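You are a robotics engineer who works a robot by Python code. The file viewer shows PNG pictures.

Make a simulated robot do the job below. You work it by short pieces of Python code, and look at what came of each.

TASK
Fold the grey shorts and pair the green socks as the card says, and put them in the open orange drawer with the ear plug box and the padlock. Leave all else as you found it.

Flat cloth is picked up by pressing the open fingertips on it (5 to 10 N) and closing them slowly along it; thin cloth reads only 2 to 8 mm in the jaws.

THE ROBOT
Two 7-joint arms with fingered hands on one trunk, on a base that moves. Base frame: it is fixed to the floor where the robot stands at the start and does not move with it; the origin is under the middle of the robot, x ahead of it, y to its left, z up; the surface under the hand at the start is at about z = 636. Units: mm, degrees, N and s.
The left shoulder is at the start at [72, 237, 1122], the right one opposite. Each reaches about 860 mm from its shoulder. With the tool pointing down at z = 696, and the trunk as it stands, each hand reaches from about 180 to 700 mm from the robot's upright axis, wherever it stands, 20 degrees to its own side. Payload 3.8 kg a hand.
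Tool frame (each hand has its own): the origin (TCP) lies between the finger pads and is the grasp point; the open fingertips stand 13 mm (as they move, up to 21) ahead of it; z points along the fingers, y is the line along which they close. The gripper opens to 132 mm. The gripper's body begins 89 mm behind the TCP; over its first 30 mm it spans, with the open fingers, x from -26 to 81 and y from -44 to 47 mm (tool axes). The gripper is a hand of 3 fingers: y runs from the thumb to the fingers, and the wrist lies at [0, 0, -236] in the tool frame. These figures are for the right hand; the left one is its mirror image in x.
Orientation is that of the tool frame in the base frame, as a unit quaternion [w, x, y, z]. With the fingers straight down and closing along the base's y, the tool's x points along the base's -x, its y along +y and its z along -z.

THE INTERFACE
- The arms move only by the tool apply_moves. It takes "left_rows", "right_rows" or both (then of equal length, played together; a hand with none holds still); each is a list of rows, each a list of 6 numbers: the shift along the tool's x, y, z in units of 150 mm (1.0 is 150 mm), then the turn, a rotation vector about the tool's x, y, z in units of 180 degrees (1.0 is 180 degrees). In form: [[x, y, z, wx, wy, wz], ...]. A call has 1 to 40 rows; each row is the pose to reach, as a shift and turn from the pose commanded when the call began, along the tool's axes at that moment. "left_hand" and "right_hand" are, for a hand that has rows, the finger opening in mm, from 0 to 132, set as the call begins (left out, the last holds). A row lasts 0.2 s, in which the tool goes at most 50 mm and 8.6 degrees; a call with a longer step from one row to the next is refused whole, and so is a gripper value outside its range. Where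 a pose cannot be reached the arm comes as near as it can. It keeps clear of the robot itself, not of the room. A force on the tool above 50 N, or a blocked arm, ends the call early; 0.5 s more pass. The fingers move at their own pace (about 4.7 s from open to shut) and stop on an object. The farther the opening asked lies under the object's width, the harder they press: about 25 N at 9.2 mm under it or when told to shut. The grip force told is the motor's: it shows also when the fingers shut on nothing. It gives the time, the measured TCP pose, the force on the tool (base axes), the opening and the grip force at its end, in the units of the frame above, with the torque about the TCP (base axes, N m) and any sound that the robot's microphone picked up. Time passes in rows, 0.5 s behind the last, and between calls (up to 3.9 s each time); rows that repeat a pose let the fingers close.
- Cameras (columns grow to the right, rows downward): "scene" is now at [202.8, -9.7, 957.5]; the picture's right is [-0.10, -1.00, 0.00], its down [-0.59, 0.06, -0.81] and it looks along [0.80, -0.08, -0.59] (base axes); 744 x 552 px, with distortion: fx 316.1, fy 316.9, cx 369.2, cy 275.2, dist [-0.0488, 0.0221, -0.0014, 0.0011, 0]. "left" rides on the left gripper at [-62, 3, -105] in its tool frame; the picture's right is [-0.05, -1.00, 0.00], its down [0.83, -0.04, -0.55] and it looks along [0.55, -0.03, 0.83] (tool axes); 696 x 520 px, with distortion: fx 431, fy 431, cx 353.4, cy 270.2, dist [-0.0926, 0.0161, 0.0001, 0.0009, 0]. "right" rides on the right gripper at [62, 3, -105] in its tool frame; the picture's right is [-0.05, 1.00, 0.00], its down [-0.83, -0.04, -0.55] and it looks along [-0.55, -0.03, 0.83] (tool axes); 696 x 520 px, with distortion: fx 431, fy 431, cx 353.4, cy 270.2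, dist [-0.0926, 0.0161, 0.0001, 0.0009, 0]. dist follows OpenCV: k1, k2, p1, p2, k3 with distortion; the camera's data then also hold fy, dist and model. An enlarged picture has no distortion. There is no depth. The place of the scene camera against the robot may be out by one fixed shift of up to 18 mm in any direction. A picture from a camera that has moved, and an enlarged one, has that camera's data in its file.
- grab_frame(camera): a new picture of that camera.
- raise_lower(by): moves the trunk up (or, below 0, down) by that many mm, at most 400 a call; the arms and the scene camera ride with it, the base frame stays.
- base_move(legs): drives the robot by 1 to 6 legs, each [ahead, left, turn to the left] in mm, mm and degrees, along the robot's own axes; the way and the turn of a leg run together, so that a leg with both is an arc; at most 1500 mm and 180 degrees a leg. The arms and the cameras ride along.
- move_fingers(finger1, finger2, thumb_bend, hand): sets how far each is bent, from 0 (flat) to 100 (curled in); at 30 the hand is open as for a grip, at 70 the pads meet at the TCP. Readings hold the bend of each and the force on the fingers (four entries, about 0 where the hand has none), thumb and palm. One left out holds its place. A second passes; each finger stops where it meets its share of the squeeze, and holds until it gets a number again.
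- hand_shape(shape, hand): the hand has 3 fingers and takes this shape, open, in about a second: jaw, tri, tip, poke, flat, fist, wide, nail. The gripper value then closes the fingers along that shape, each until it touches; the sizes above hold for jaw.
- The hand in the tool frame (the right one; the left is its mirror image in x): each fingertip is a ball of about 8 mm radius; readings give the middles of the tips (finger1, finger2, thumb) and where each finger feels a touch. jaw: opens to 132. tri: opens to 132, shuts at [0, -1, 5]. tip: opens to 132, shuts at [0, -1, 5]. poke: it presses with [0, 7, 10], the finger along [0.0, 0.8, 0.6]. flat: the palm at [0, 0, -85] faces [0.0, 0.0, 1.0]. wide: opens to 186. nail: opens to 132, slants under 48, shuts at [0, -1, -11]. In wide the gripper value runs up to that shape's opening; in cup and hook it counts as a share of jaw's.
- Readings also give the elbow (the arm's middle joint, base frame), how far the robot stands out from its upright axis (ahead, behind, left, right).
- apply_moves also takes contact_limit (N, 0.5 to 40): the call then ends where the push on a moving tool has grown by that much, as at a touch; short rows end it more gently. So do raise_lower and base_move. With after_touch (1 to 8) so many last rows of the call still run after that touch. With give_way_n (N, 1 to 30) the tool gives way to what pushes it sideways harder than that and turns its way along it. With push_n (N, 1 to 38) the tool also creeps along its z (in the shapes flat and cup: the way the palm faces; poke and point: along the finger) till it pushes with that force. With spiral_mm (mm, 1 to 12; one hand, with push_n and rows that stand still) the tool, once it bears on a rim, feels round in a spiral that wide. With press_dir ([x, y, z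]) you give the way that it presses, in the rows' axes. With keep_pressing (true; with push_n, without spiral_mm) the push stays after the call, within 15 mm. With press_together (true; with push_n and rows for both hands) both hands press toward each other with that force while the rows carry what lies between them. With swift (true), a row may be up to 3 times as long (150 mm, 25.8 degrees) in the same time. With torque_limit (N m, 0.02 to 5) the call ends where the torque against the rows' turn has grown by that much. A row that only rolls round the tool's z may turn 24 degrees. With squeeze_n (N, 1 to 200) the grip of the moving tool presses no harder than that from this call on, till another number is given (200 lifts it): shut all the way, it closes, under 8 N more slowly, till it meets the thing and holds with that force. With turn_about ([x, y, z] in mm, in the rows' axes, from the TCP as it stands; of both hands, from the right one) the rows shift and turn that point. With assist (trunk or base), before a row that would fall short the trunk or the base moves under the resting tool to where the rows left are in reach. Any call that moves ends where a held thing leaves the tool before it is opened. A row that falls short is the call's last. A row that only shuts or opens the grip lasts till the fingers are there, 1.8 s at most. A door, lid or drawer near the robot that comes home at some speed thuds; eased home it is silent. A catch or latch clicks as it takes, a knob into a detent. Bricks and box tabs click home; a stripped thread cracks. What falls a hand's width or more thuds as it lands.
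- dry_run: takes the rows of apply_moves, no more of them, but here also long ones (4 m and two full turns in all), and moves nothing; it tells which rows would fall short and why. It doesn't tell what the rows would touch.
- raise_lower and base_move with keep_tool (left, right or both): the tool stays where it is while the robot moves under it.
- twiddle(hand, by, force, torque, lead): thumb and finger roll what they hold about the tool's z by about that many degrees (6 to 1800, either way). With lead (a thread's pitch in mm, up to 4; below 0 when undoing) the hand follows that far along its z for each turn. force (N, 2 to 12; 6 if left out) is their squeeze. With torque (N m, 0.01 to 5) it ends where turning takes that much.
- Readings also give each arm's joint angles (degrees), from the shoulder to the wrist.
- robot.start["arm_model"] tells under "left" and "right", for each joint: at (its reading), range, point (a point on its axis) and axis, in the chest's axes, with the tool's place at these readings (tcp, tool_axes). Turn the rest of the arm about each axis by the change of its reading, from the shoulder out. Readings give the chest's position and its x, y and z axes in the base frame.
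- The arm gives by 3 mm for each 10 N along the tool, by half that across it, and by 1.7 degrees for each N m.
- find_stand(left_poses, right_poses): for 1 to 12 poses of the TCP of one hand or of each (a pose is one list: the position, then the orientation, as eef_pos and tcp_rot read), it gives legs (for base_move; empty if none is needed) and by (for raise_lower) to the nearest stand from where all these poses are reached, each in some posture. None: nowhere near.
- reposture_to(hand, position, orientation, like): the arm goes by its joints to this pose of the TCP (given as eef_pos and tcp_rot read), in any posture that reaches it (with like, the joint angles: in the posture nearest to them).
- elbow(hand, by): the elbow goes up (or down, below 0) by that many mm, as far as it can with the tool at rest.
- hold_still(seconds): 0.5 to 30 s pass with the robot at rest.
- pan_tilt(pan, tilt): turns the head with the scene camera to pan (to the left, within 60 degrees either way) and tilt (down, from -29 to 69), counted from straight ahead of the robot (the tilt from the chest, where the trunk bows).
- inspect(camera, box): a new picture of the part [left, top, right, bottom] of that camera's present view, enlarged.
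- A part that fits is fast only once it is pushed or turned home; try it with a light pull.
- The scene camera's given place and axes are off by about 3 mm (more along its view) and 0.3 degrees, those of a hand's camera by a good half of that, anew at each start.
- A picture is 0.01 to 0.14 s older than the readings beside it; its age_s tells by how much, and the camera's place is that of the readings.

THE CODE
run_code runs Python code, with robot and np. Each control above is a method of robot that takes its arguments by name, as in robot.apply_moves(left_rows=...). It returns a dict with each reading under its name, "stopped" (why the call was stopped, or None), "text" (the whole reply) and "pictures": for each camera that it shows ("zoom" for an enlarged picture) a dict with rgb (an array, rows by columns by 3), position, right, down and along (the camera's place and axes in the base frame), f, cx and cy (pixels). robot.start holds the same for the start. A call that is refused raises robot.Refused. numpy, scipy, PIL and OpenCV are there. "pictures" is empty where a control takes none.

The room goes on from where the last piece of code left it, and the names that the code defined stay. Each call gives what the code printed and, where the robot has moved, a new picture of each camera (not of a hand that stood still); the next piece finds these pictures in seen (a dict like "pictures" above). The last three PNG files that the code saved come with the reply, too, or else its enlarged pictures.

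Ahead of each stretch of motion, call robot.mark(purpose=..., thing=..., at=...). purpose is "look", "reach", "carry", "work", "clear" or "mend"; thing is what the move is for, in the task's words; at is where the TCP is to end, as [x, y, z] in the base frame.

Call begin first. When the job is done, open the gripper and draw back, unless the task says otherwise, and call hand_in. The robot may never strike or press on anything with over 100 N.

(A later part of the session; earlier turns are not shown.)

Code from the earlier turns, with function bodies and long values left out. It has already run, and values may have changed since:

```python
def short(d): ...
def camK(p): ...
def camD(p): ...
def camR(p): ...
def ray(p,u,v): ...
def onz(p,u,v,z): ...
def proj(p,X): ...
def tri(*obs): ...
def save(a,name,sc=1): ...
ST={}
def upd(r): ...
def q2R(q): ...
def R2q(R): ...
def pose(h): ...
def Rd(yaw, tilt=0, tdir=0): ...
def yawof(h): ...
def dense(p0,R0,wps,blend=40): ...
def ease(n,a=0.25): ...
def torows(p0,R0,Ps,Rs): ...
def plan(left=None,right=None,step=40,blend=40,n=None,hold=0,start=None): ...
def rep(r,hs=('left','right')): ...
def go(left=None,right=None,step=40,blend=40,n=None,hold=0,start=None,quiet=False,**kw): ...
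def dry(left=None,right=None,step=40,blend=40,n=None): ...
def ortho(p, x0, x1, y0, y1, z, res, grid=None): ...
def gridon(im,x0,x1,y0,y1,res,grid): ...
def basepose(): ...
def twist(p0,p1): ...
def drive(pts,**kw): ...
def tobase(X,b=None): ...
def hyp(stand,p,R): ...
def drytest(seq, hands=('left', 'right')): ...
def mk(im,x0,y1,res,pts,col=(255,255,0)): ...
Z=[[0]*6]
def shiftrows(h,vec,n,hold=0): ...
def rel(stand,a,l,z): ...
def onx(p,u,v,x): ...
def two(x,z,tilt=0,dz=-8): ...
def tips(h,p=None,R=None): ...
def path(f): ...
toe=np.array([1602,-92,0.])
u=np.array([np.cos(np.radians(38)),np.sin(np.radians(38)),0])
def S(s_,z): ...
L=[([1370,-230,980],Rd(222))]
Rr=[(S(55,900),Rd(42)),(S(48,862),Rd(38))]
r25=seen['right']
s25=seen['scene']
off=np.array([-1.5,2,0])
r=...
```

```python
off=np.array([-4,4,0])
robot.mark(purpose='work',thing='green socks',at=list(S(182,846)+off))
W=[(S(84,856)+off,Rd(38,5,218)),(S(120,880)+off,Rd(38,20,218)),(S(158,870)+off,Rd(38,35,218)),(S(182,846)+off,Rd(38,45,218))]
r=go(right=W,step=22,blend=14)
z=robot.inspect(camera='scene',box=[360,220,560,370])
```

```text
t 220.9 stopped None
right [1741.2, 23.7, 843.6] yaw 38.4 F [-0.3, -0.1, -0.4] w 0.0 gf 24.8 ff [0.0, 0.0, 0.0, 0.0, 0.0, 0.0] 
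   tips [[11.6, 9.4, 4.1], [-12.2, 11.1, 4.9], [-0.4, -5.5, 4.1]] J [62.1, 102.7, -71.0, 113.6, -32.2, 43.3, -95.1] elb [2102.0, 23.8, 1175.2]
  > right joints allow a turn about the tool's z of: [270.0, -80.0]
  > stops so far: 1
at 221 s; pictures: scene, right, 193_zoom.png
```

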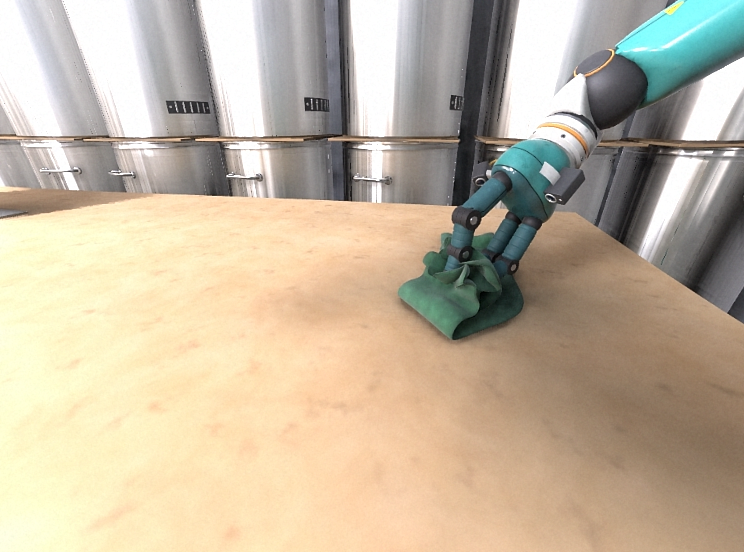

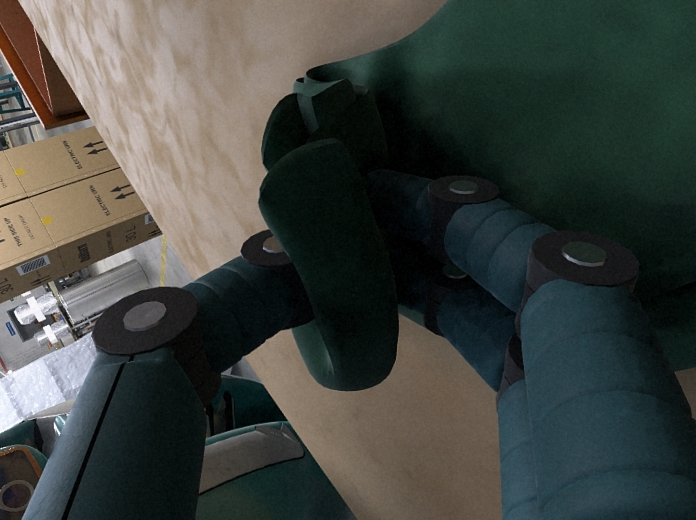

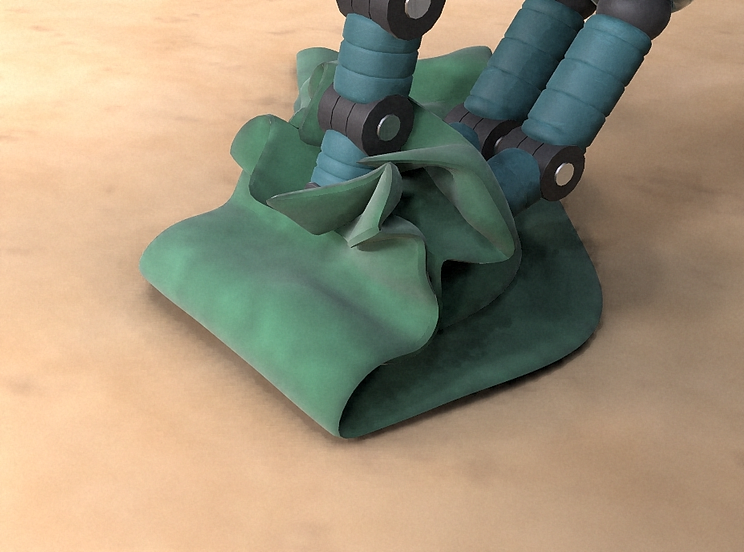

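```python
robot.mark(purpose='clear',thing='green socks',at=list(S(150,900)+off))
r=go(right=[(S(192,845)+off,Rd(38,40,218))],n=4,right_hand=38,quiet=True)
r=go(right=[(S(212,868)+off,Rd(38,30,218)),(S(190,905)+off,Rd(38,14,218)),(S(140,895)+off,Rd(38))],step=32,blend=14,right_hand=52)
z=robot.inspect(camera='scene',box=[360,220,560,370])
```

```text
t 224.4 stopped None
right [1708.6, -2.0, 894.7] yaw 38.2 F [-0.1, -0.3, 0.1] w 52.0 gf 0.1 ff [0.0, 0.0, 0.0, 0.1, 0.1, 0.0] 
   tips [[11.5, 35.1, 5.6], [-12.0, 34.1, 4.8], [0.3, -35.3, 3.9]] J [89.3, 83.7, -66.4, 128.9, -87.0, 83.7, -18.3] elb [1997.9, 71.0, 1161.1]
  > right joints allow a turn about the tool's z of: [190.0, -150.0]
  > stops so far: 1
at 224 s; pictures: scene, right, 197_zoom.png
```

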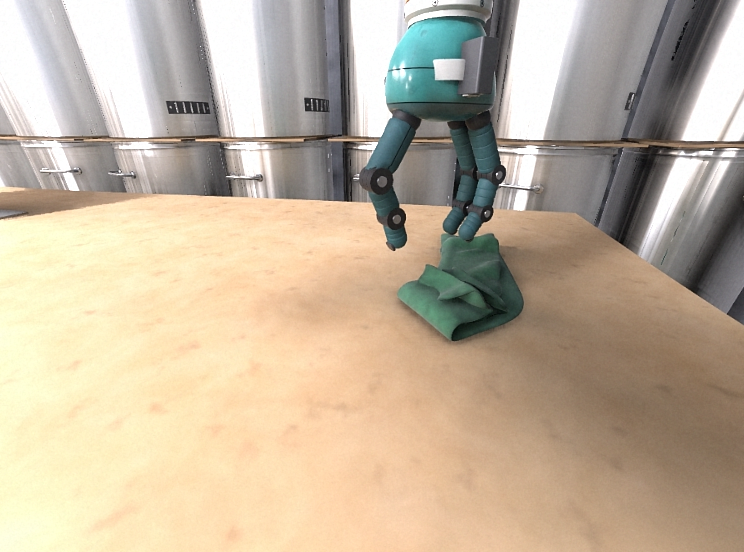

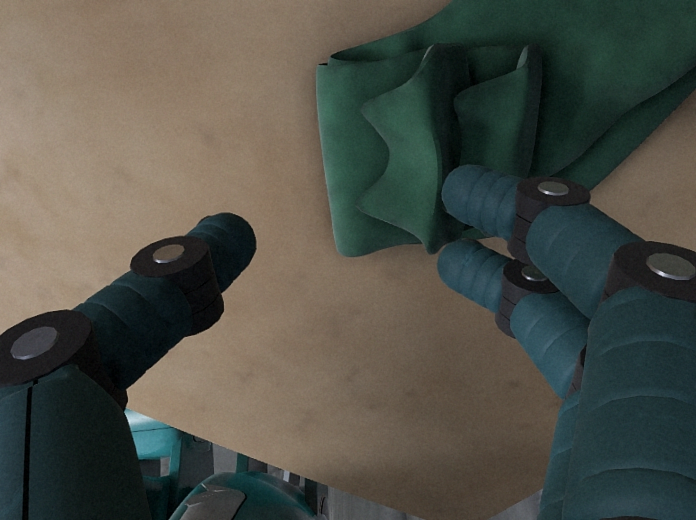

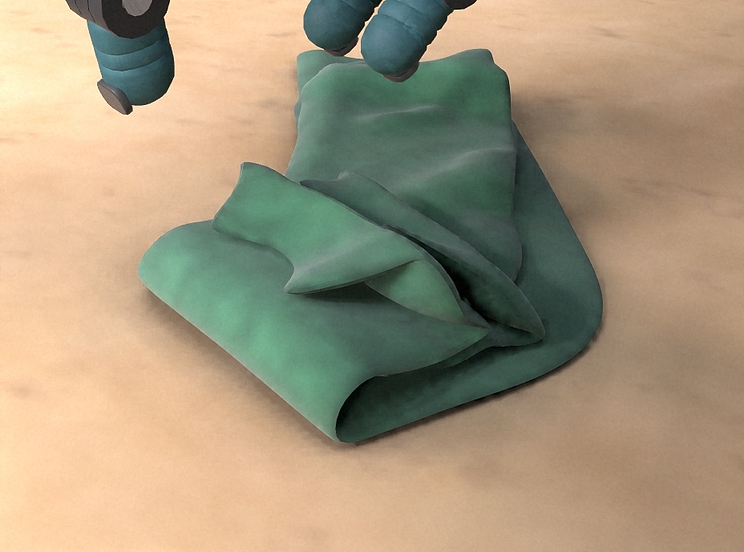

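```python
r26=seen['right']; s26=seen['scene']
save(np.hstack([mk(ortho(r26,1620,1860,-100,280,820,0.5,20),1620,280,0.5,tips('right')),ortho(s26,1620,1860,-100,280,812,0.5,20)]),'a.png')
for n_,a,b in [('fold far',(317,67),(398,291)),('fold near',(340,253),(452,334)),('toe tip',(357,206),(438,298)),('ridge far',(433,44),(426,264))]: print(n_,tri((r26,*a),(s26,*b)))
```

```text
fold far (array([1677.69,   19.65,  819.8 ]), [1.6, 1.6])
fold near (array([1732.45,  -45.94,  819.02]), [0.9, 0.9])
toe tip (array([1719.54,  -14.32,  835.17]), [0.3, 0.3])
ridge far (array([1705.02,   51.72,  839.32]), [1.0, 1.0])
at 224 s; pictures: a.png
```

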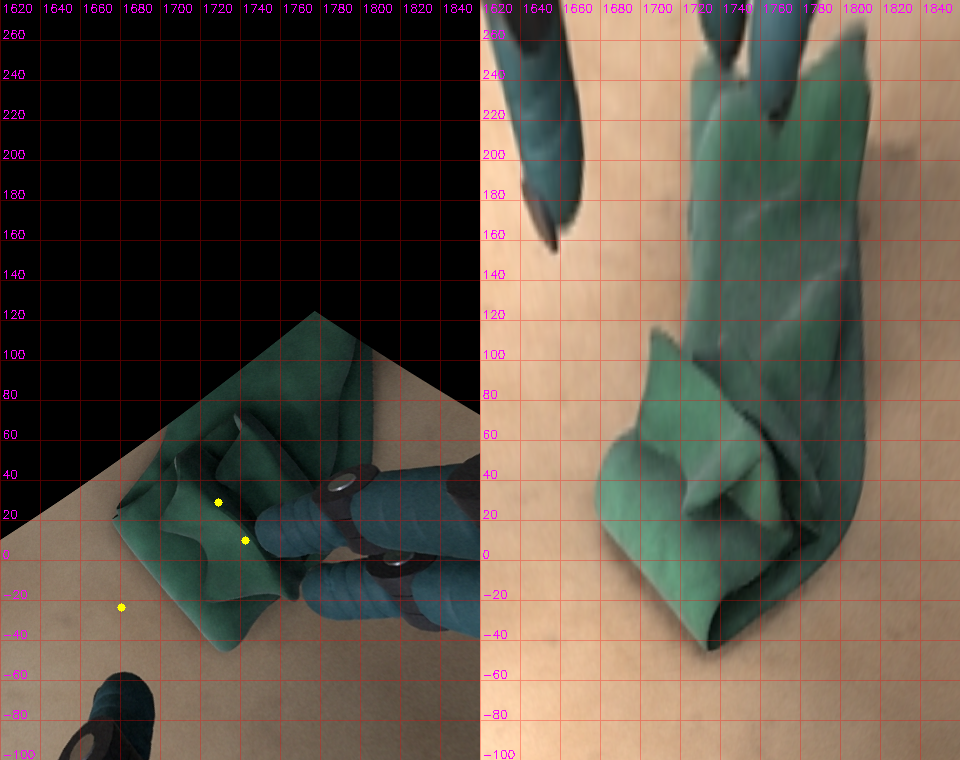

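```python
f1=np.array([1705,-13,0.]); u2=np.array([np.cos(np.radians(40)),np.sin(np.radians(40)),0])
def S2(s_,z): return f1+u2*s_+[0,0,z]
robot.mark(purpose='reach',thing='green socks',at=list(S2(10,823)))
r=go(right=[(S2(9,860),Rd(40,4,40)),(S2(9,832),Rd(40,4,40))],step=20,blend=5,right_hand=38,quiet=True)
r=upd(robot.apply_moves(right_rows=Z*6,push_n=7)); rep(r,['right'])
if ST['right_force'][2]>3.5:
    robot.mark(purpose='work',thing='green socks',at=list(S2(24,821)))
    r=upd(robot.apply_moves(right_rows=shiftrows('right',14*u2,7,3),right_hand=0,push_n=7,squeeze_n=200)); rep(r,['right'])
    z=robot.inspect(camera='scene',box=[370,230,550,365])
```

```text
t 227.4 stopped None
right [1712.8, -7.0, 824.9] yaw 39.5 F [0.0, -0.4, 5.2] w 38.7 gf 0.1 ff [0.0, 0.0, 0.0, 0.1, 0.0, 0.1] 
   tips [[12.0, 27.4, 5.1], [-11.9, 26.5, 5.3], [-0.9, -28.1, 3.5]] J [83.2, 77.3, -71.6, 128.4, -99.3, 82.7, -14.8] elb [1977.1, 77.0, 1122.9]
  > right joints allow a turn about the tool's z of: [190.0, -150.0]
  > stops so far: 1
t 229.9 stopped None
right [1724.0, 2.1, 826.4] yaw 39.7 F [0.7, 0.8, 5.7] w 0.0 gf 25.1 ff [0.0, 0.0, 0.0, 0.1, 0.0, 0.0] 
   tips [[12.4, 6.9, 6.2], [-12.0, 7.0, 4.9], [0.3, -7.1, 3.9]] J [82.3, 80.0, -71.2, 128.8, -99.0, 81.8, -17.1] elb [1991.0, 74.1, 1128.2]
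  > right joints allow a turn about the tool's z of: [190.0, -150.0]
  > stops so far: 1
at 230 s; pictures: scene, right, 202_zoom.png
```

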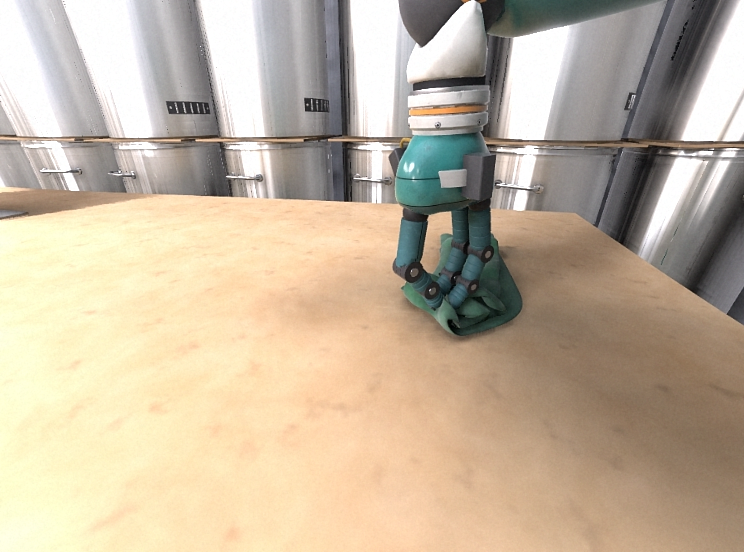

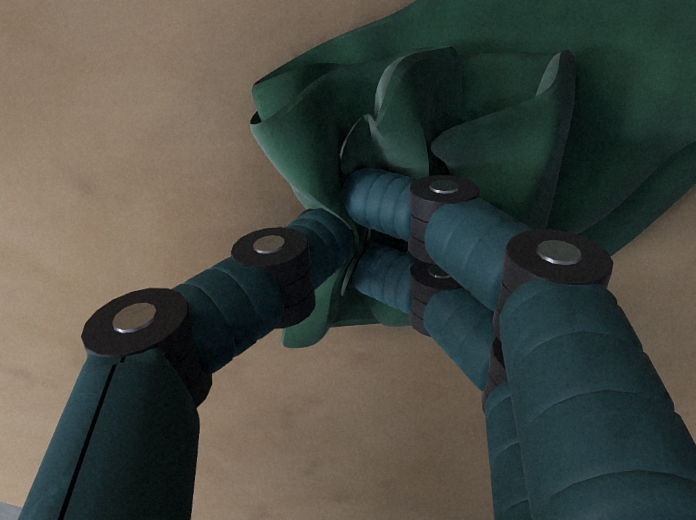

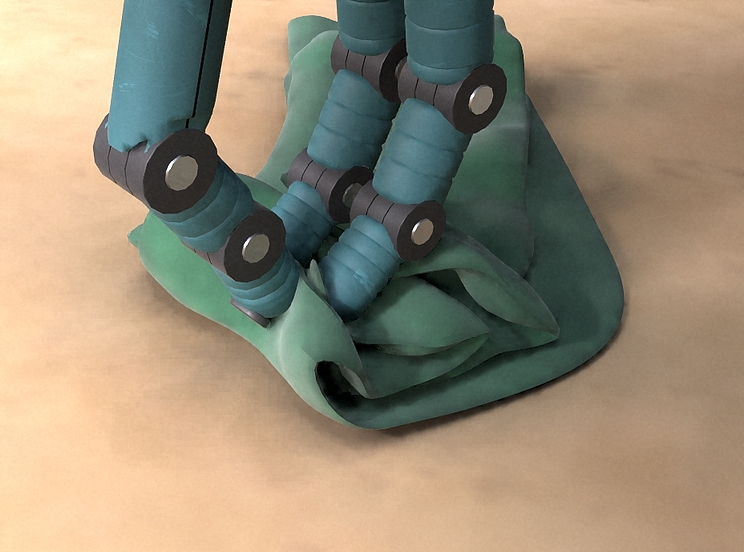

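```python
robot.mark(purpose='work',thing='green socks',at=[1768,100,852])
r=go(right=[([1729,8,852],Rd(44,3,222)),([1740,25,878],Rd(54,14,232))],step=16,blend=8)
z=robot.inspect(camera='scene',box=[380,200,560,345])
```

```text
t 232.6 stopped None
right [1739.5, 25.5, 875.6] yaw 54.4 F [-0.1, -0.2, -0.2] w 0.0 gf 25.1 ff [0.1, 0.0, 0.1, 0.0, 0.1, 0.0] 
   tips [[12.2, 6.3, 4.9], [-12.0, 7.0, 4.9], [0.3, -7.1, 3.9]] J [77.7, 96.0, -64.0, 123.1, -75.4, 68.0, -57.1] elb [2065.0, 44.9, 1173.1]
  > right joints allow a turn about the tool's z of: [230.0, -110.0]
  > stops so far: 1
at 233 s; pictures: scene, right, 205_zoom.png
```

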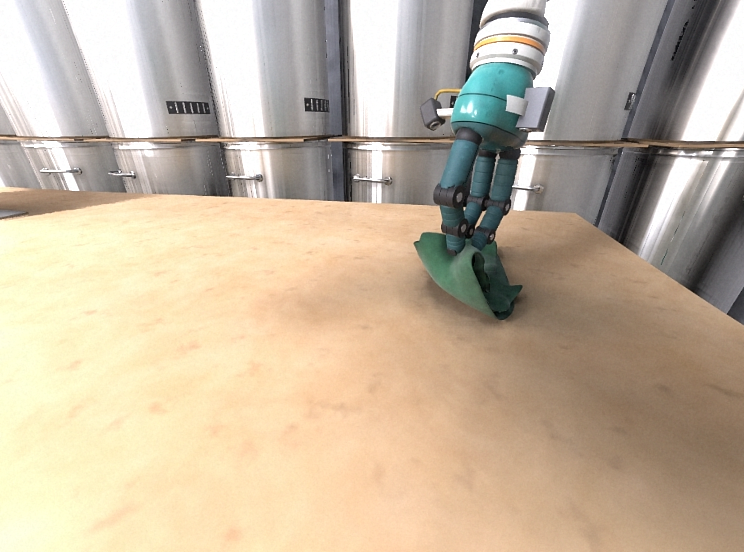

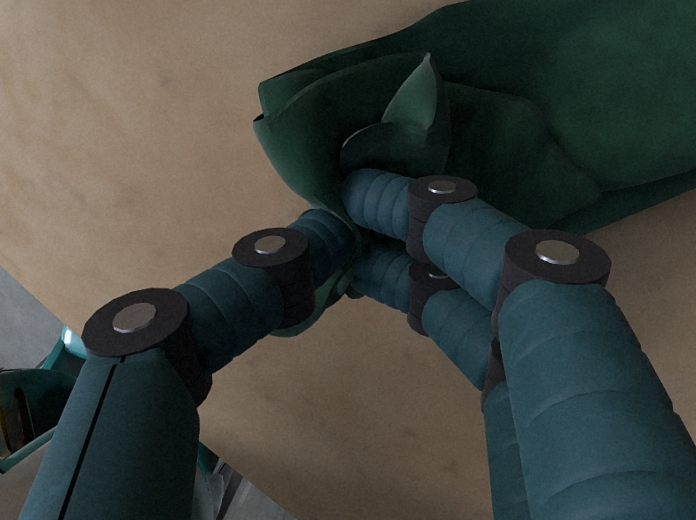

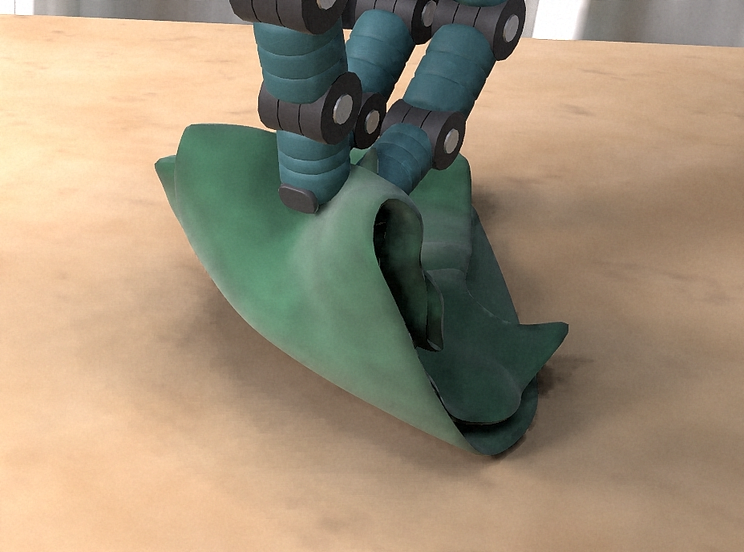

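```python
r=go(right=[([1757,58,886],Rd(68,26,244)),([1768,94,874],Rd(82,38,260)),([1770,114,852],Rd(88,44,268))],step=20,blend=12)
z=robot.inspect(camera='scene',box=[400,200,560,330])
```

```text
t 236.5 stopped None
right [1770.0, 113.6, 851.7] yaw 87.6 F [-0.1, -0.5, -0.3] w 0.0 gf 24.7 ff [0.0, 0.0, 0.0, 0.0, 0.0, 0.0] 
   tips [[12.2, 6.3, 4.9], [-12.2, 6.6, 4.9], [0.2, -6.1, 4.4]] J [74.9, 75.1, -64.4, 66.2, -53.1, 103.2, -126.9] elb [1981.9, 74.1, 1094.3]
  > right joints allow a turn about the tool's z of: [320.0, -50.0]
  > stops so far: 1
at 237 s; pictures: scene, right, 208_zoom.png
```

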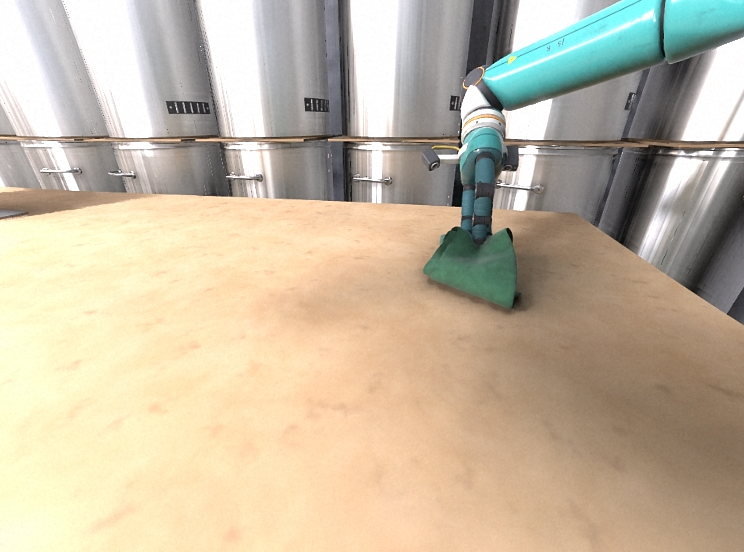

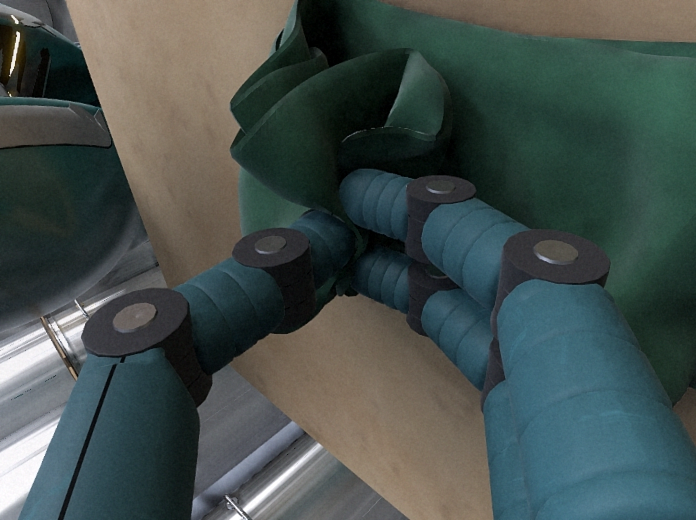

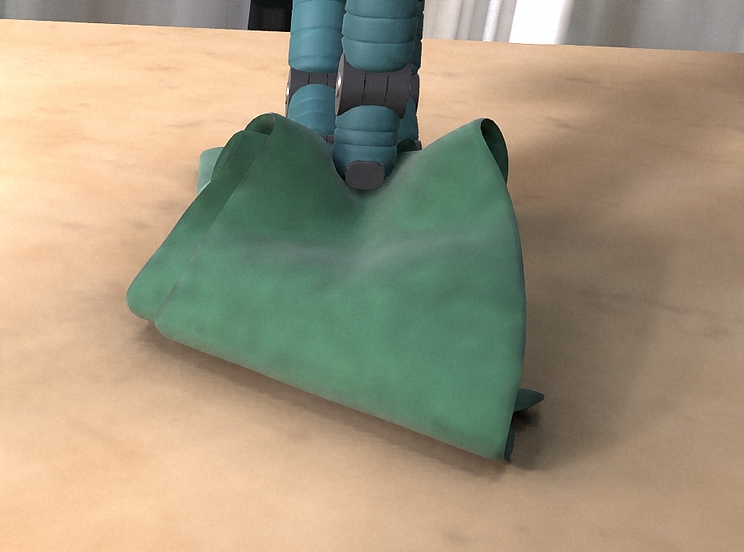

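```python
r=go(right=[([1772,124,843],Rd(88,42,268))],n=3,quiet=True)
robot.mark(purpose='clear',thing='green socks',at=[1760,75,900])
r=go(right=[([1772,134,845],Rd(88,38,268))],n=4,right_hand=36,quiet=True)
r=go(right=[([1772,152,870],Rd(88,28,268)),([1768,130,910],Rd(84,14,264)),([1755,85,910],Rd(76))],step=32,blend=14,right_hand=52)
z=robot.inspect(camera='scene',box=[400,210,560,330])
```

```text
t 245.9 stopped None
right [1755.2, 84.6, 910.0] yaw 76.0 F [0.1, -0.1, 0.0] w 52.5 gf 0.0 ff [0.1, 0.1, 0.0, 0.1, 0.1, 0.1] 
   tips [[11.7, 34.3, 4.8], [-12.2, 34.4, 5.0], [-0.6, -35.6, 4.1]] J [85.0, 94.7, -63.2, 119.0, -82.8, 82.5, -76.7] elb [2052.2, 49.9, 1180.1]
  > right joints allow a turn about the tool's z of: [250.0, -90.0]
  > stops so far: 1
at 246 s; pictures: scene, right, 213_zoom.png
```

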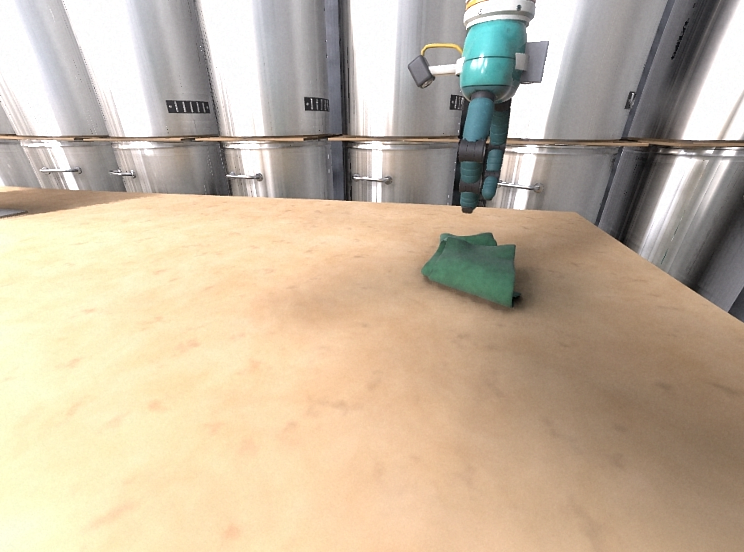

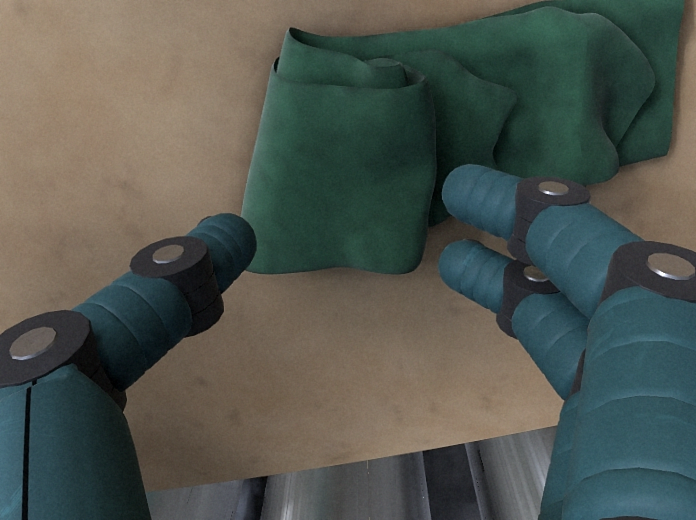

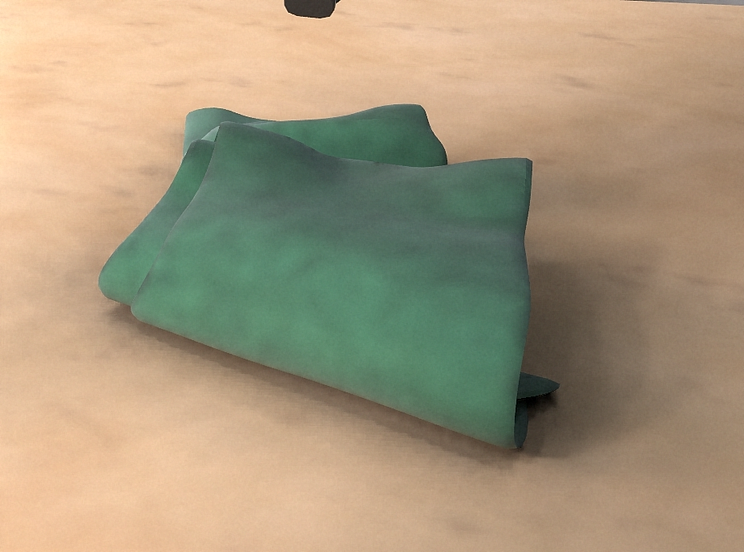

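```python
r27=seen['right']; s27=seen['scene']
z=robot.inspect(camera='right',box=[230,0,696,320])['pictures']['zoom']; save(z['rgb'],'b.png')
save(np.hstack([ortho(r27,1660,1880,-10,280,812,0.45,20),ortho(r27,1660,1880,-10,280,835,0.45,20),ortho(s27,1660,1880,-10,280,815,0.45,20)]),'a.png')
for n_,a,b in [('inner fold left',(290,30),(422,271)),('outer fold left',(274,66),(428,276)),('nose left',(424,78),(449,237)),('nose right',(415,270),(515,245)),('cuff',(668,155),(489,234))]: print(n_,tri((r27,*a),(s27,*b)))
print(onz(s27,511,306,812),onz(s27,521,296,816))
```

```text
inner fold left (array([1701.5 ,   74.52,  817.76]), [0.6, 0.6])
outer fold left (array([1710.82,   62.9 ,  817.5 ]), [1.2, 1.2])
nose left (array([1731.01,  120.  ,  847.13]), [1.0, 1.0])
nose right (array([1808.08,   98.12,  850.79]), [1.0, 1.0])
cuff (array([1801.01,  231.05,  819.54]), [0.6, 0.6])
[1795.27   20.65  812.  ] [1807.62   36.72  816.  ]
at 246 s; pictures: b.png, a.png
```

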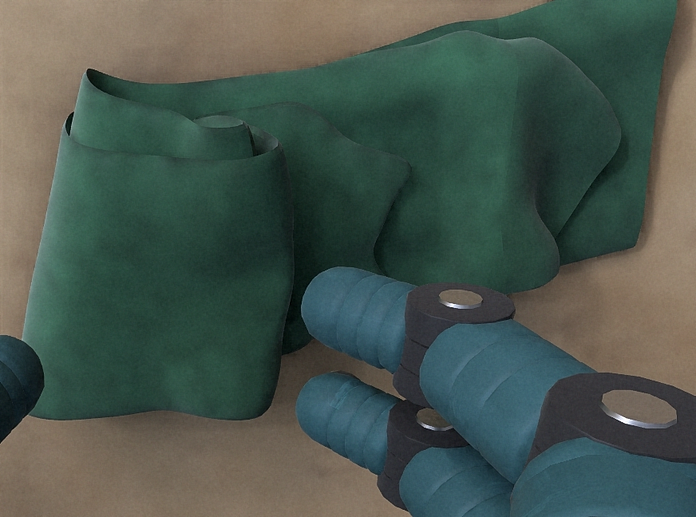

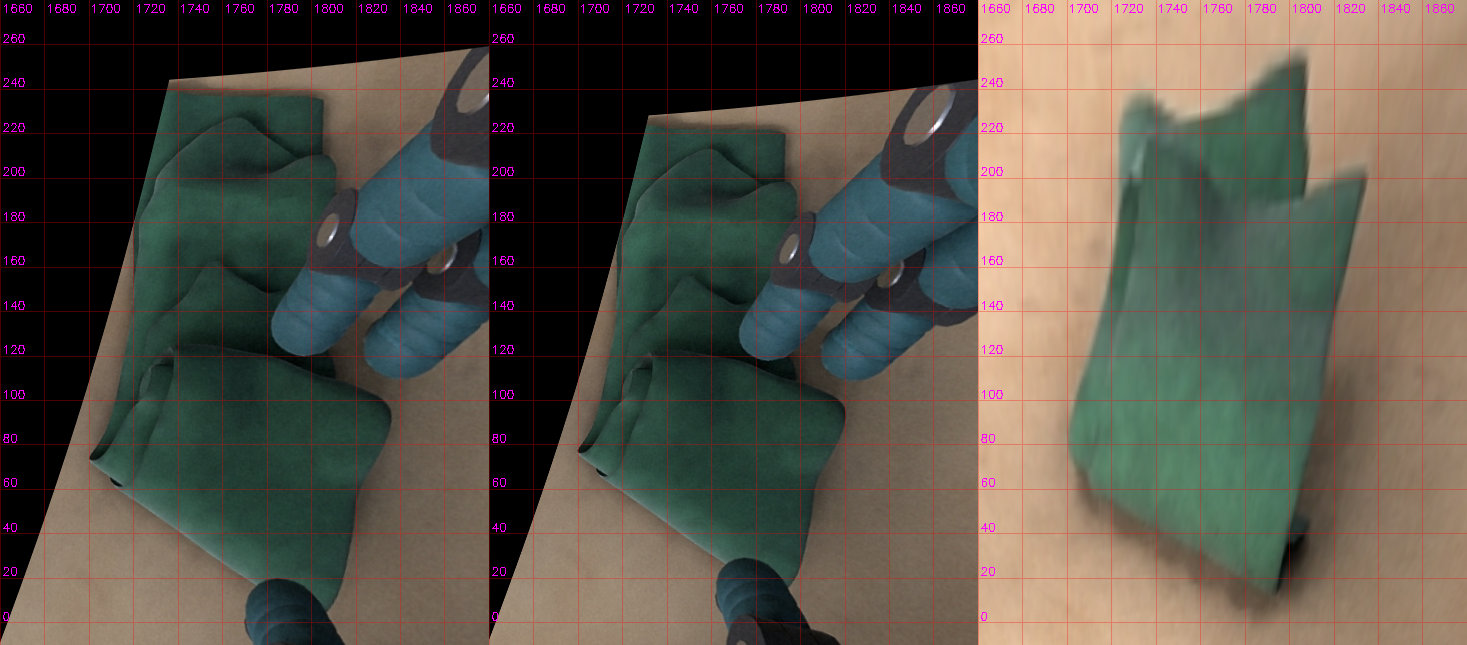

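```python
f2=np.array([1753,41,0.]); u3=np.array([np.cos(np.radians(63)),np.sin(np.radians(63)),0])
def S3(s_,z): return f2+u3*s_+[0,0,z]
W3=[(S3(30,858),Rd(68,0,250)),([1765,100,900],Rd(82,12,262)),([1766,160,902],Rd(96,22,272)),([1765,208,868],Rd(106,30,278))]
dry(right=[(S3(8,870),Rd(63,10,63)),(S3(10,822),Rd(63,10,63))]+W3)
robot.mark(purpose='reach',thing='green socks',at=list(S3(10,824)))
r=go(right=[(S3(5,872),Rd(63,10,63)),(S3(9,836),Rd(63,10,63))],step=24,blend=8,right_hand=44,quiet=True)
r=upd(robot.apply_moves(right_rows=Z*6,push_n=7)); rep(r,['right']); print(tips('right'))
z=robot.inspect(camera='scene',box=[400,210,560,330])
```

```text
every row is in reach
right fingertips at the last pose, as now bent (base frame): [[1745.0, 230.0, 847.0], [1769.0, 237.0, 845.0], [1774.0, 177.0, 881.0]]
t 249.5 stopped None
right [1758.0, 50.4, 825.0] yaw 63.0 F [-0.2, -1.1, 2.9] w 43.4 gf 0.0 ff [0.0, 0.1, 0.0, 0.0, 0.0, 0.0] 
   tips [[11.9, 30.1, 3.9], [-11.9, 30.1, 5.6], [-0.2, -30.8, 3.6]] J [80.1, 86.0, -71.2, 128.3, -103.6, 82.0, -45.5] elb [2021.1, 65.9, 1139.3]
  > right joints allow a turn about the tool's z of: [220.0, -120.0]
  > stops so far: 1
[[1761.2    82.82  826.24]
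 [1782.53   72.24  824.75]
 [1744.71   23.81  816.16]]
at 250 s; pictures: scene, right, 219_zoom.png
```

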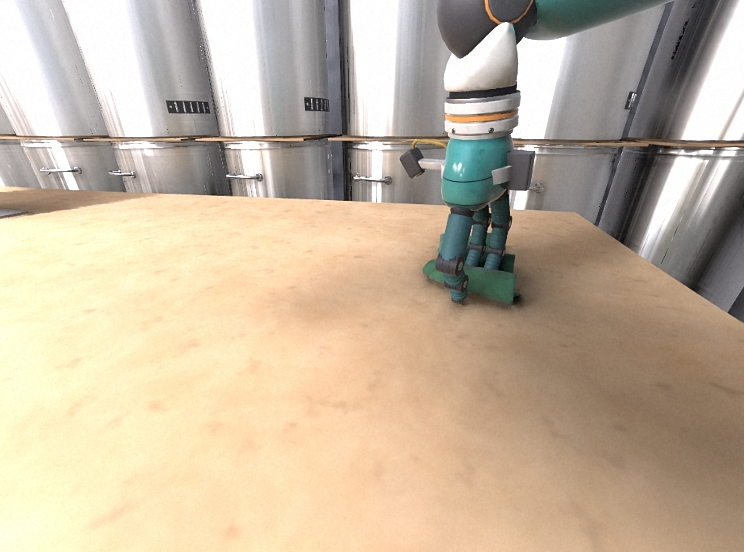

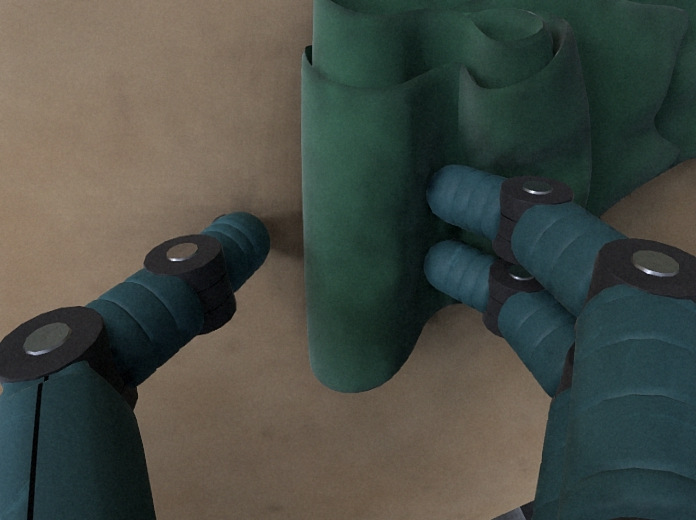

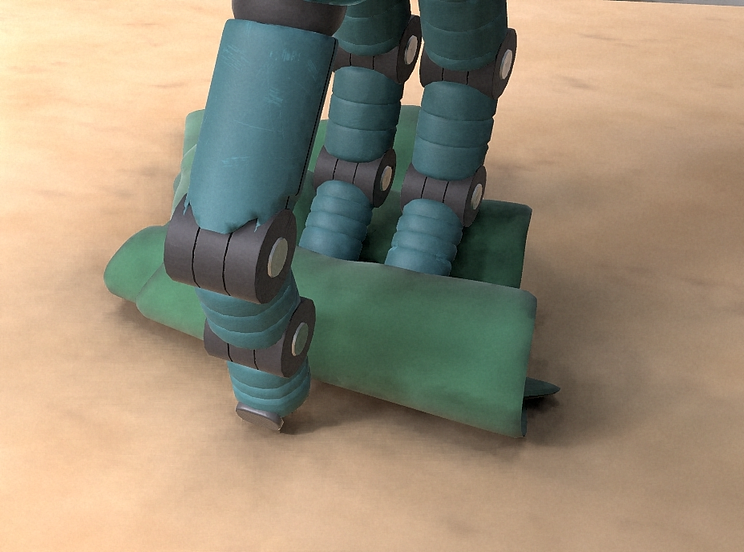

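```python
r=upd(robot.apply_moves(right_rows=Z*3,push_n=7)); rep(r,['right'])
robot.mark(purpose='work',thing='green socks',at=list(S3(26,822)))
r=upd(robot.apply_moves(right_rows=shiftrows('right',16*u3+[0,0,-2],8,3),right_hand=0,push_n=7,squeeze_n=200)); rep(r,['right']); print(tips('right'))
z=robot.inspect(camera='scene',box=[400,210,560,330])
```

```text
t 250.9 stopped None
right [1758.0, 50.4, 823.5] yaw 63.0 F [0.1, -0.8, 4.8] w 44.2 gf 0.0 ff [0.1, 0.0, 0.0, 0.0, 0.1, 0.0] 
   tips [[11.9, 30.1, 3.9], [-11.9, 30.1, 5.6], [-0.2, -30.8, 3.6]] J [80.0, 85.8, -71.2, 128.2, -104.0, 81.9, -45.3] elb [2020.9, 66.0, 1138.0]
  > right joints allow a turn about the tool's z of: [220.0, -120.0]
  > stops so far: 1
t 253.5 stopped None
right [1765.1, 64.6, 825.8] yaw 63.0 F [0.8, -0.4, 6.9] w 8.6 gf 25.5 ff [0.0, 0.0, 0.1, 0.0, 0.0, 0.0] 
   tips [[11.8, 13.6, 4.2], [-12.4, 13.8, 4.9], [-0.6, -9.0, 3.6]] J [79.5, 87.8, -70.9, 126.7, -103.2, 80.7, -48.5] elb [2029.8, 63.1, 1144.1]
  > right joints allow a turn about the tool's z of: [220.0, -120.0]
  > stops so far: 1
[[1761.03   82.54  823.94]
 [1782.73   71.81  823.46]
 [1761.92   56.98  820.69]]
at 254 s; pictures: scene, right, 223_zoom.png
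```

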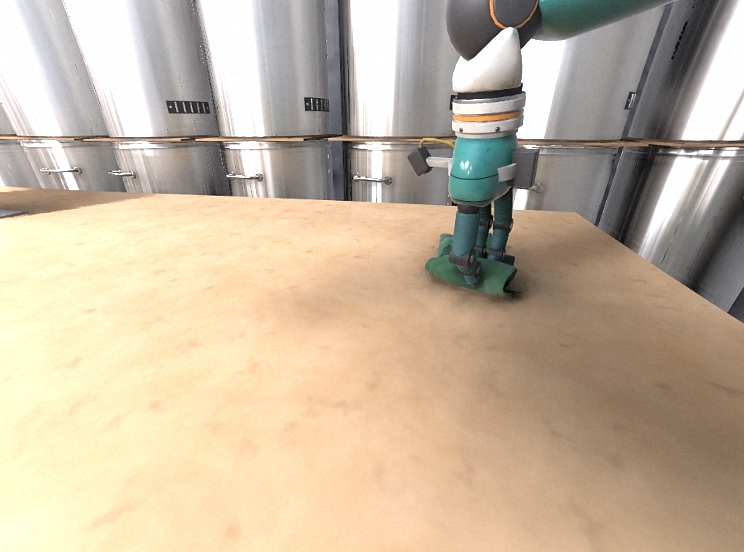

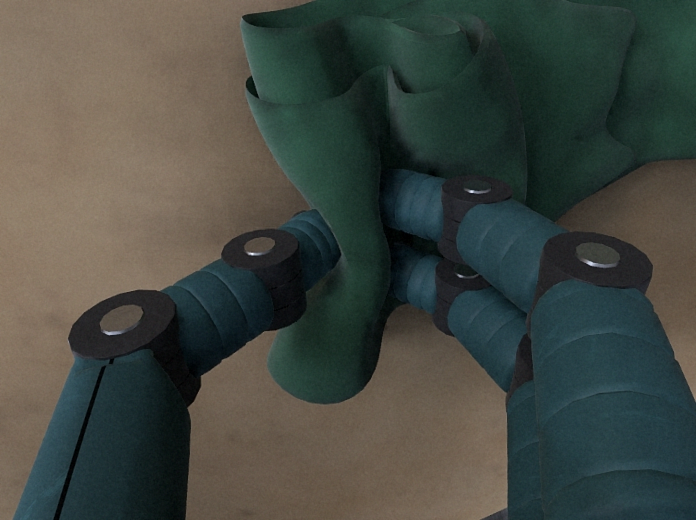

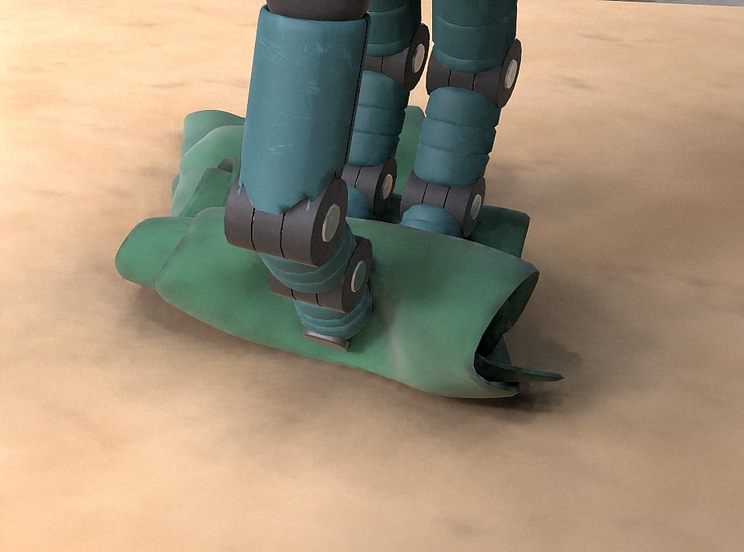

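```python
robot.mark(purpose='work',thing='green socks',at=[1763,192,860])
W3=[([1766,76,858],Rd(68,0,250)),([1765,110,886],Rd(80,12,262)),([1764,155,886],Rd(93,24,272)),([1763,192,860],Rd(102,35,276))]
dry(right=W3)
r=go(right=W3,step=20,blend=12)
z=robot.inspect(camera='scene',box=[400,195,540,300])
```

```text
every row is in reach
right fingertips at the last pose, as now bent (base frame): [[1749.0, 198.0, 847.0], [1773.0, 202.0, 844.0], [1765.0, 183.0, 860.0]]
t 259.4 stopped None
right [1763.0, 191.4, 857.5] yaw 103.7 F [-0.2, -0.3, 0.2] w 8.3 gf 24.8 ff [0.0, 0.1, 0.1, 0.0, 0.0, 0.0] 
   tips [[12.6, 13.4, 3.2], [-12.3, 13.6, 4.4], [0.1, -9.4, 3.8]] J [85.2, 65.3, -67.1, 43.0, -67.8, 110.4, -150.6] elb [1913.9, 80.1, 1093.9]
  > right joints allow a turn about the tool's z of: [330.0, -20.0]
  > stops so far: 1
at 260 s; pictures: scene, right, 227_zoom.png
```

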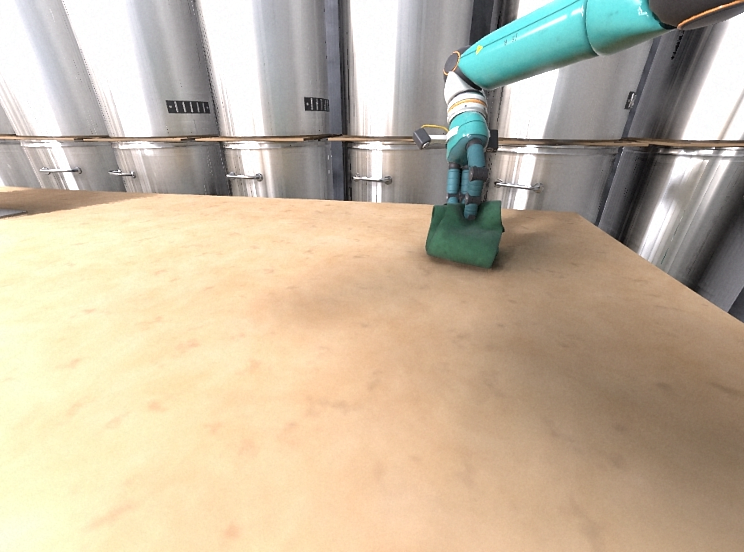

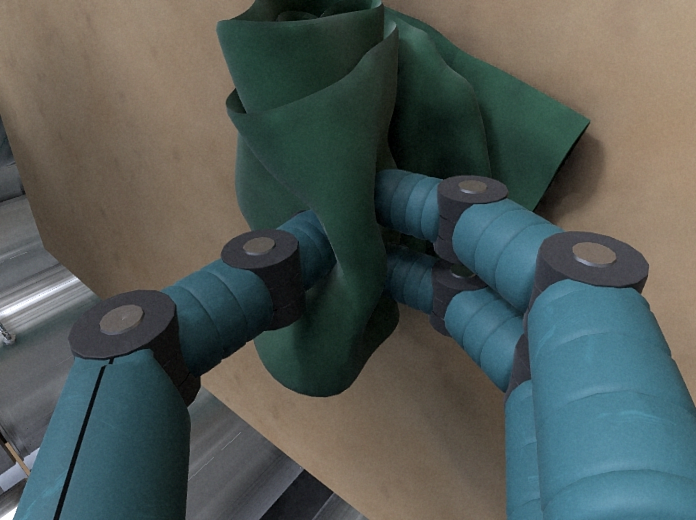

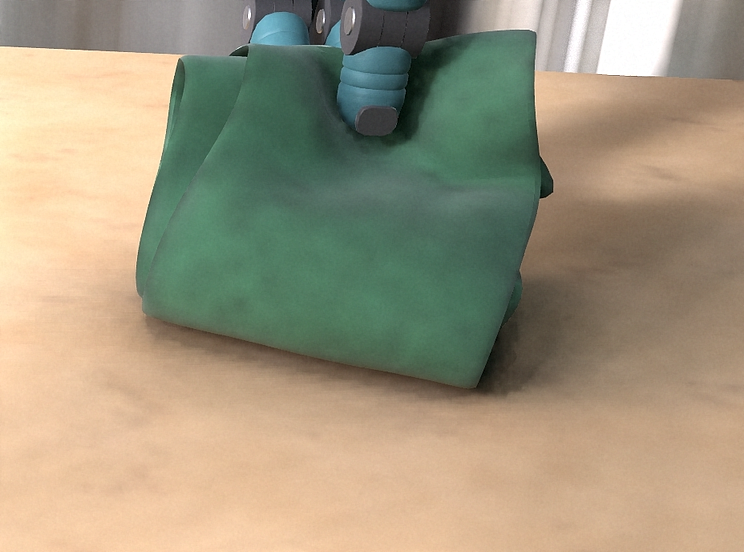

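```python
s28=seen['scene']; print(onz(s28,429,255,812),onz(s28,491,267,812))
W=[([1762,208,845],Rd(103,33,276))]
W1=[([1762,220,846],Rd(103,28,276))]
W2=[([1762,236,872],Rd(102,20,276)),([1760,215,915],Rd(97,8,272)),([1752,180,915],Rd(90))]
dry(right=W+W1+W2,blend=4)
r=go(right=W,n=4,quiet=True)
robot.mark(purpose='clear',thing='green socks',at=[1752,180,915])
r=go(right=W1,n=4,right_hand=42,quiet=True)
r=go(right=W2,step=30,blend=12,right_hand=90)
z=robot.inspect(camera='scene',box=[400,195,540,300])
```

```text
[1708.86  142.05  812.  ] [1788.79  117.    812.  ]
every row is in reach
right fingertips at the last pose, as now bent (base frame): [[1740.0, 194.0, 911.0], [1764.0, 194.0, 911.0], [1752.0, 172.0, 911.0]]
t 264.4 stopped None
right [1751.3, 178.6, 914.9] yaw 90.0 F [0.0, -0.3, 0.1] w 88.7 gf 0.1 ff [0.1, 0.0, 0.0, 0.0, 0.0, 0.0] 
   tips [[11.5, 52.3, 5.5], [-11.5, 53.7, 6.1], [-0.3, -54.8, 4.4]] J [88.4, 89.8, -66.8, 97.6, -82.2, 84.9, -107.3] elb [2027.1, 60.9, 1171.8]
  > right joints allow a turn about the tool's z of: [280.0, -60.0]
  > stops so far: 1
at 264 s; pictures: scene, right, 233_zoom.png
```

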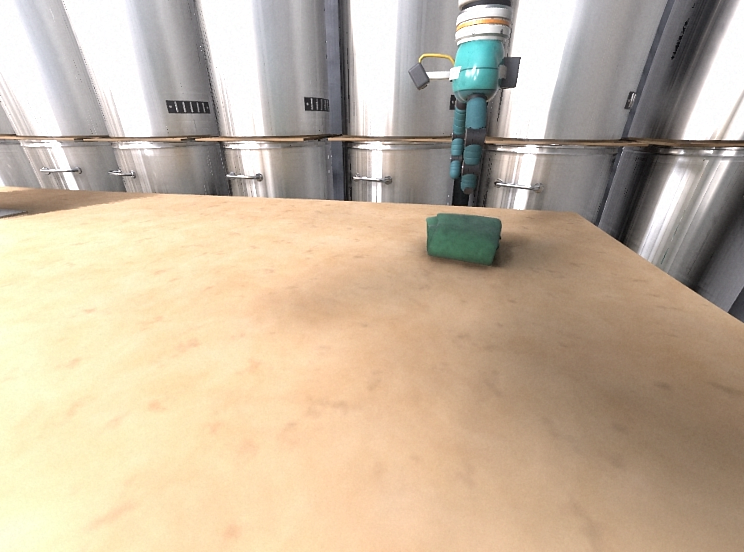

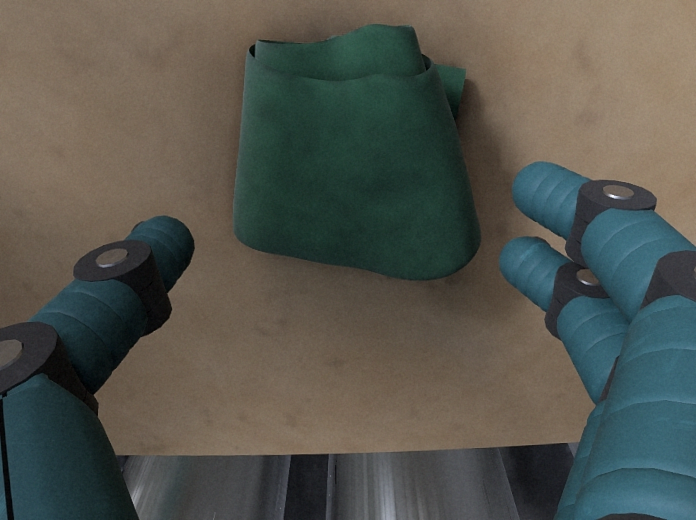

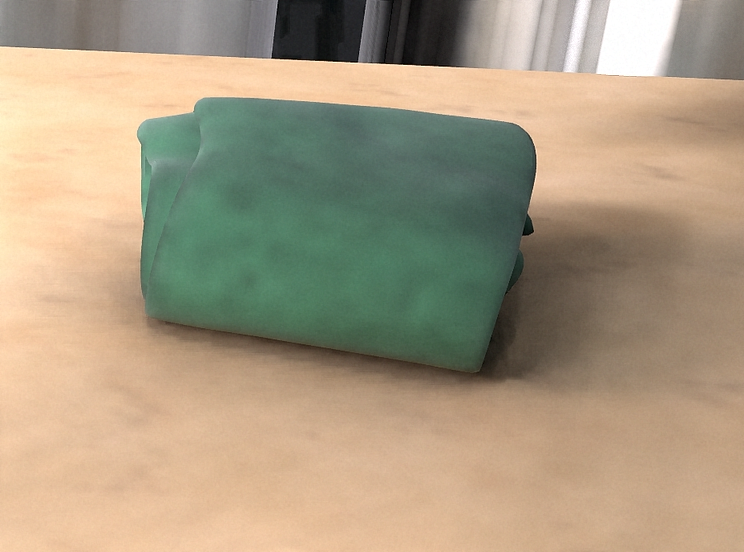

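```python
r29=seen['right']; s29=seen['scene']
save(np.hstack([mk(ortho(r29,1660,1880,80,290,815,0.45,20),1660,290,0.45,tips('right')),ortho(r29,1660,1880,80,290,845,0.45,20)]),'a.png')
z=robot.inspect(camera='right',box=[200,0,520,300])['pictures']['zoom']; save(z['rgb'],'b.png')
for n_,a,b in [('front left',(424,54),(438,213)),('front right',(478,250),(500,220)),('rear right',(237,240),(491,265)),('inner left',(410,28),(426,219))]: print(n_,tri((r29,*a),(s29,*b)))
print('cuff corner',onz(r29,466,69,815))
```

```text
front left (array([1713.6 ,  206.09,  854.81]), [3.5, 3.5])
front right (array([1809.74,  239.09,  837.89]), [6.0, 6.0])
rear right (array([1793.53,  114.5 ,  818.83]), [6.4, 6.4])
inner left (array([1700.96,  201.95,  846.15]), [1.0, 1.0])
cuff corner [1721.63  231.    815.  ]
at 264 s; pictures: a.png, b.png
```

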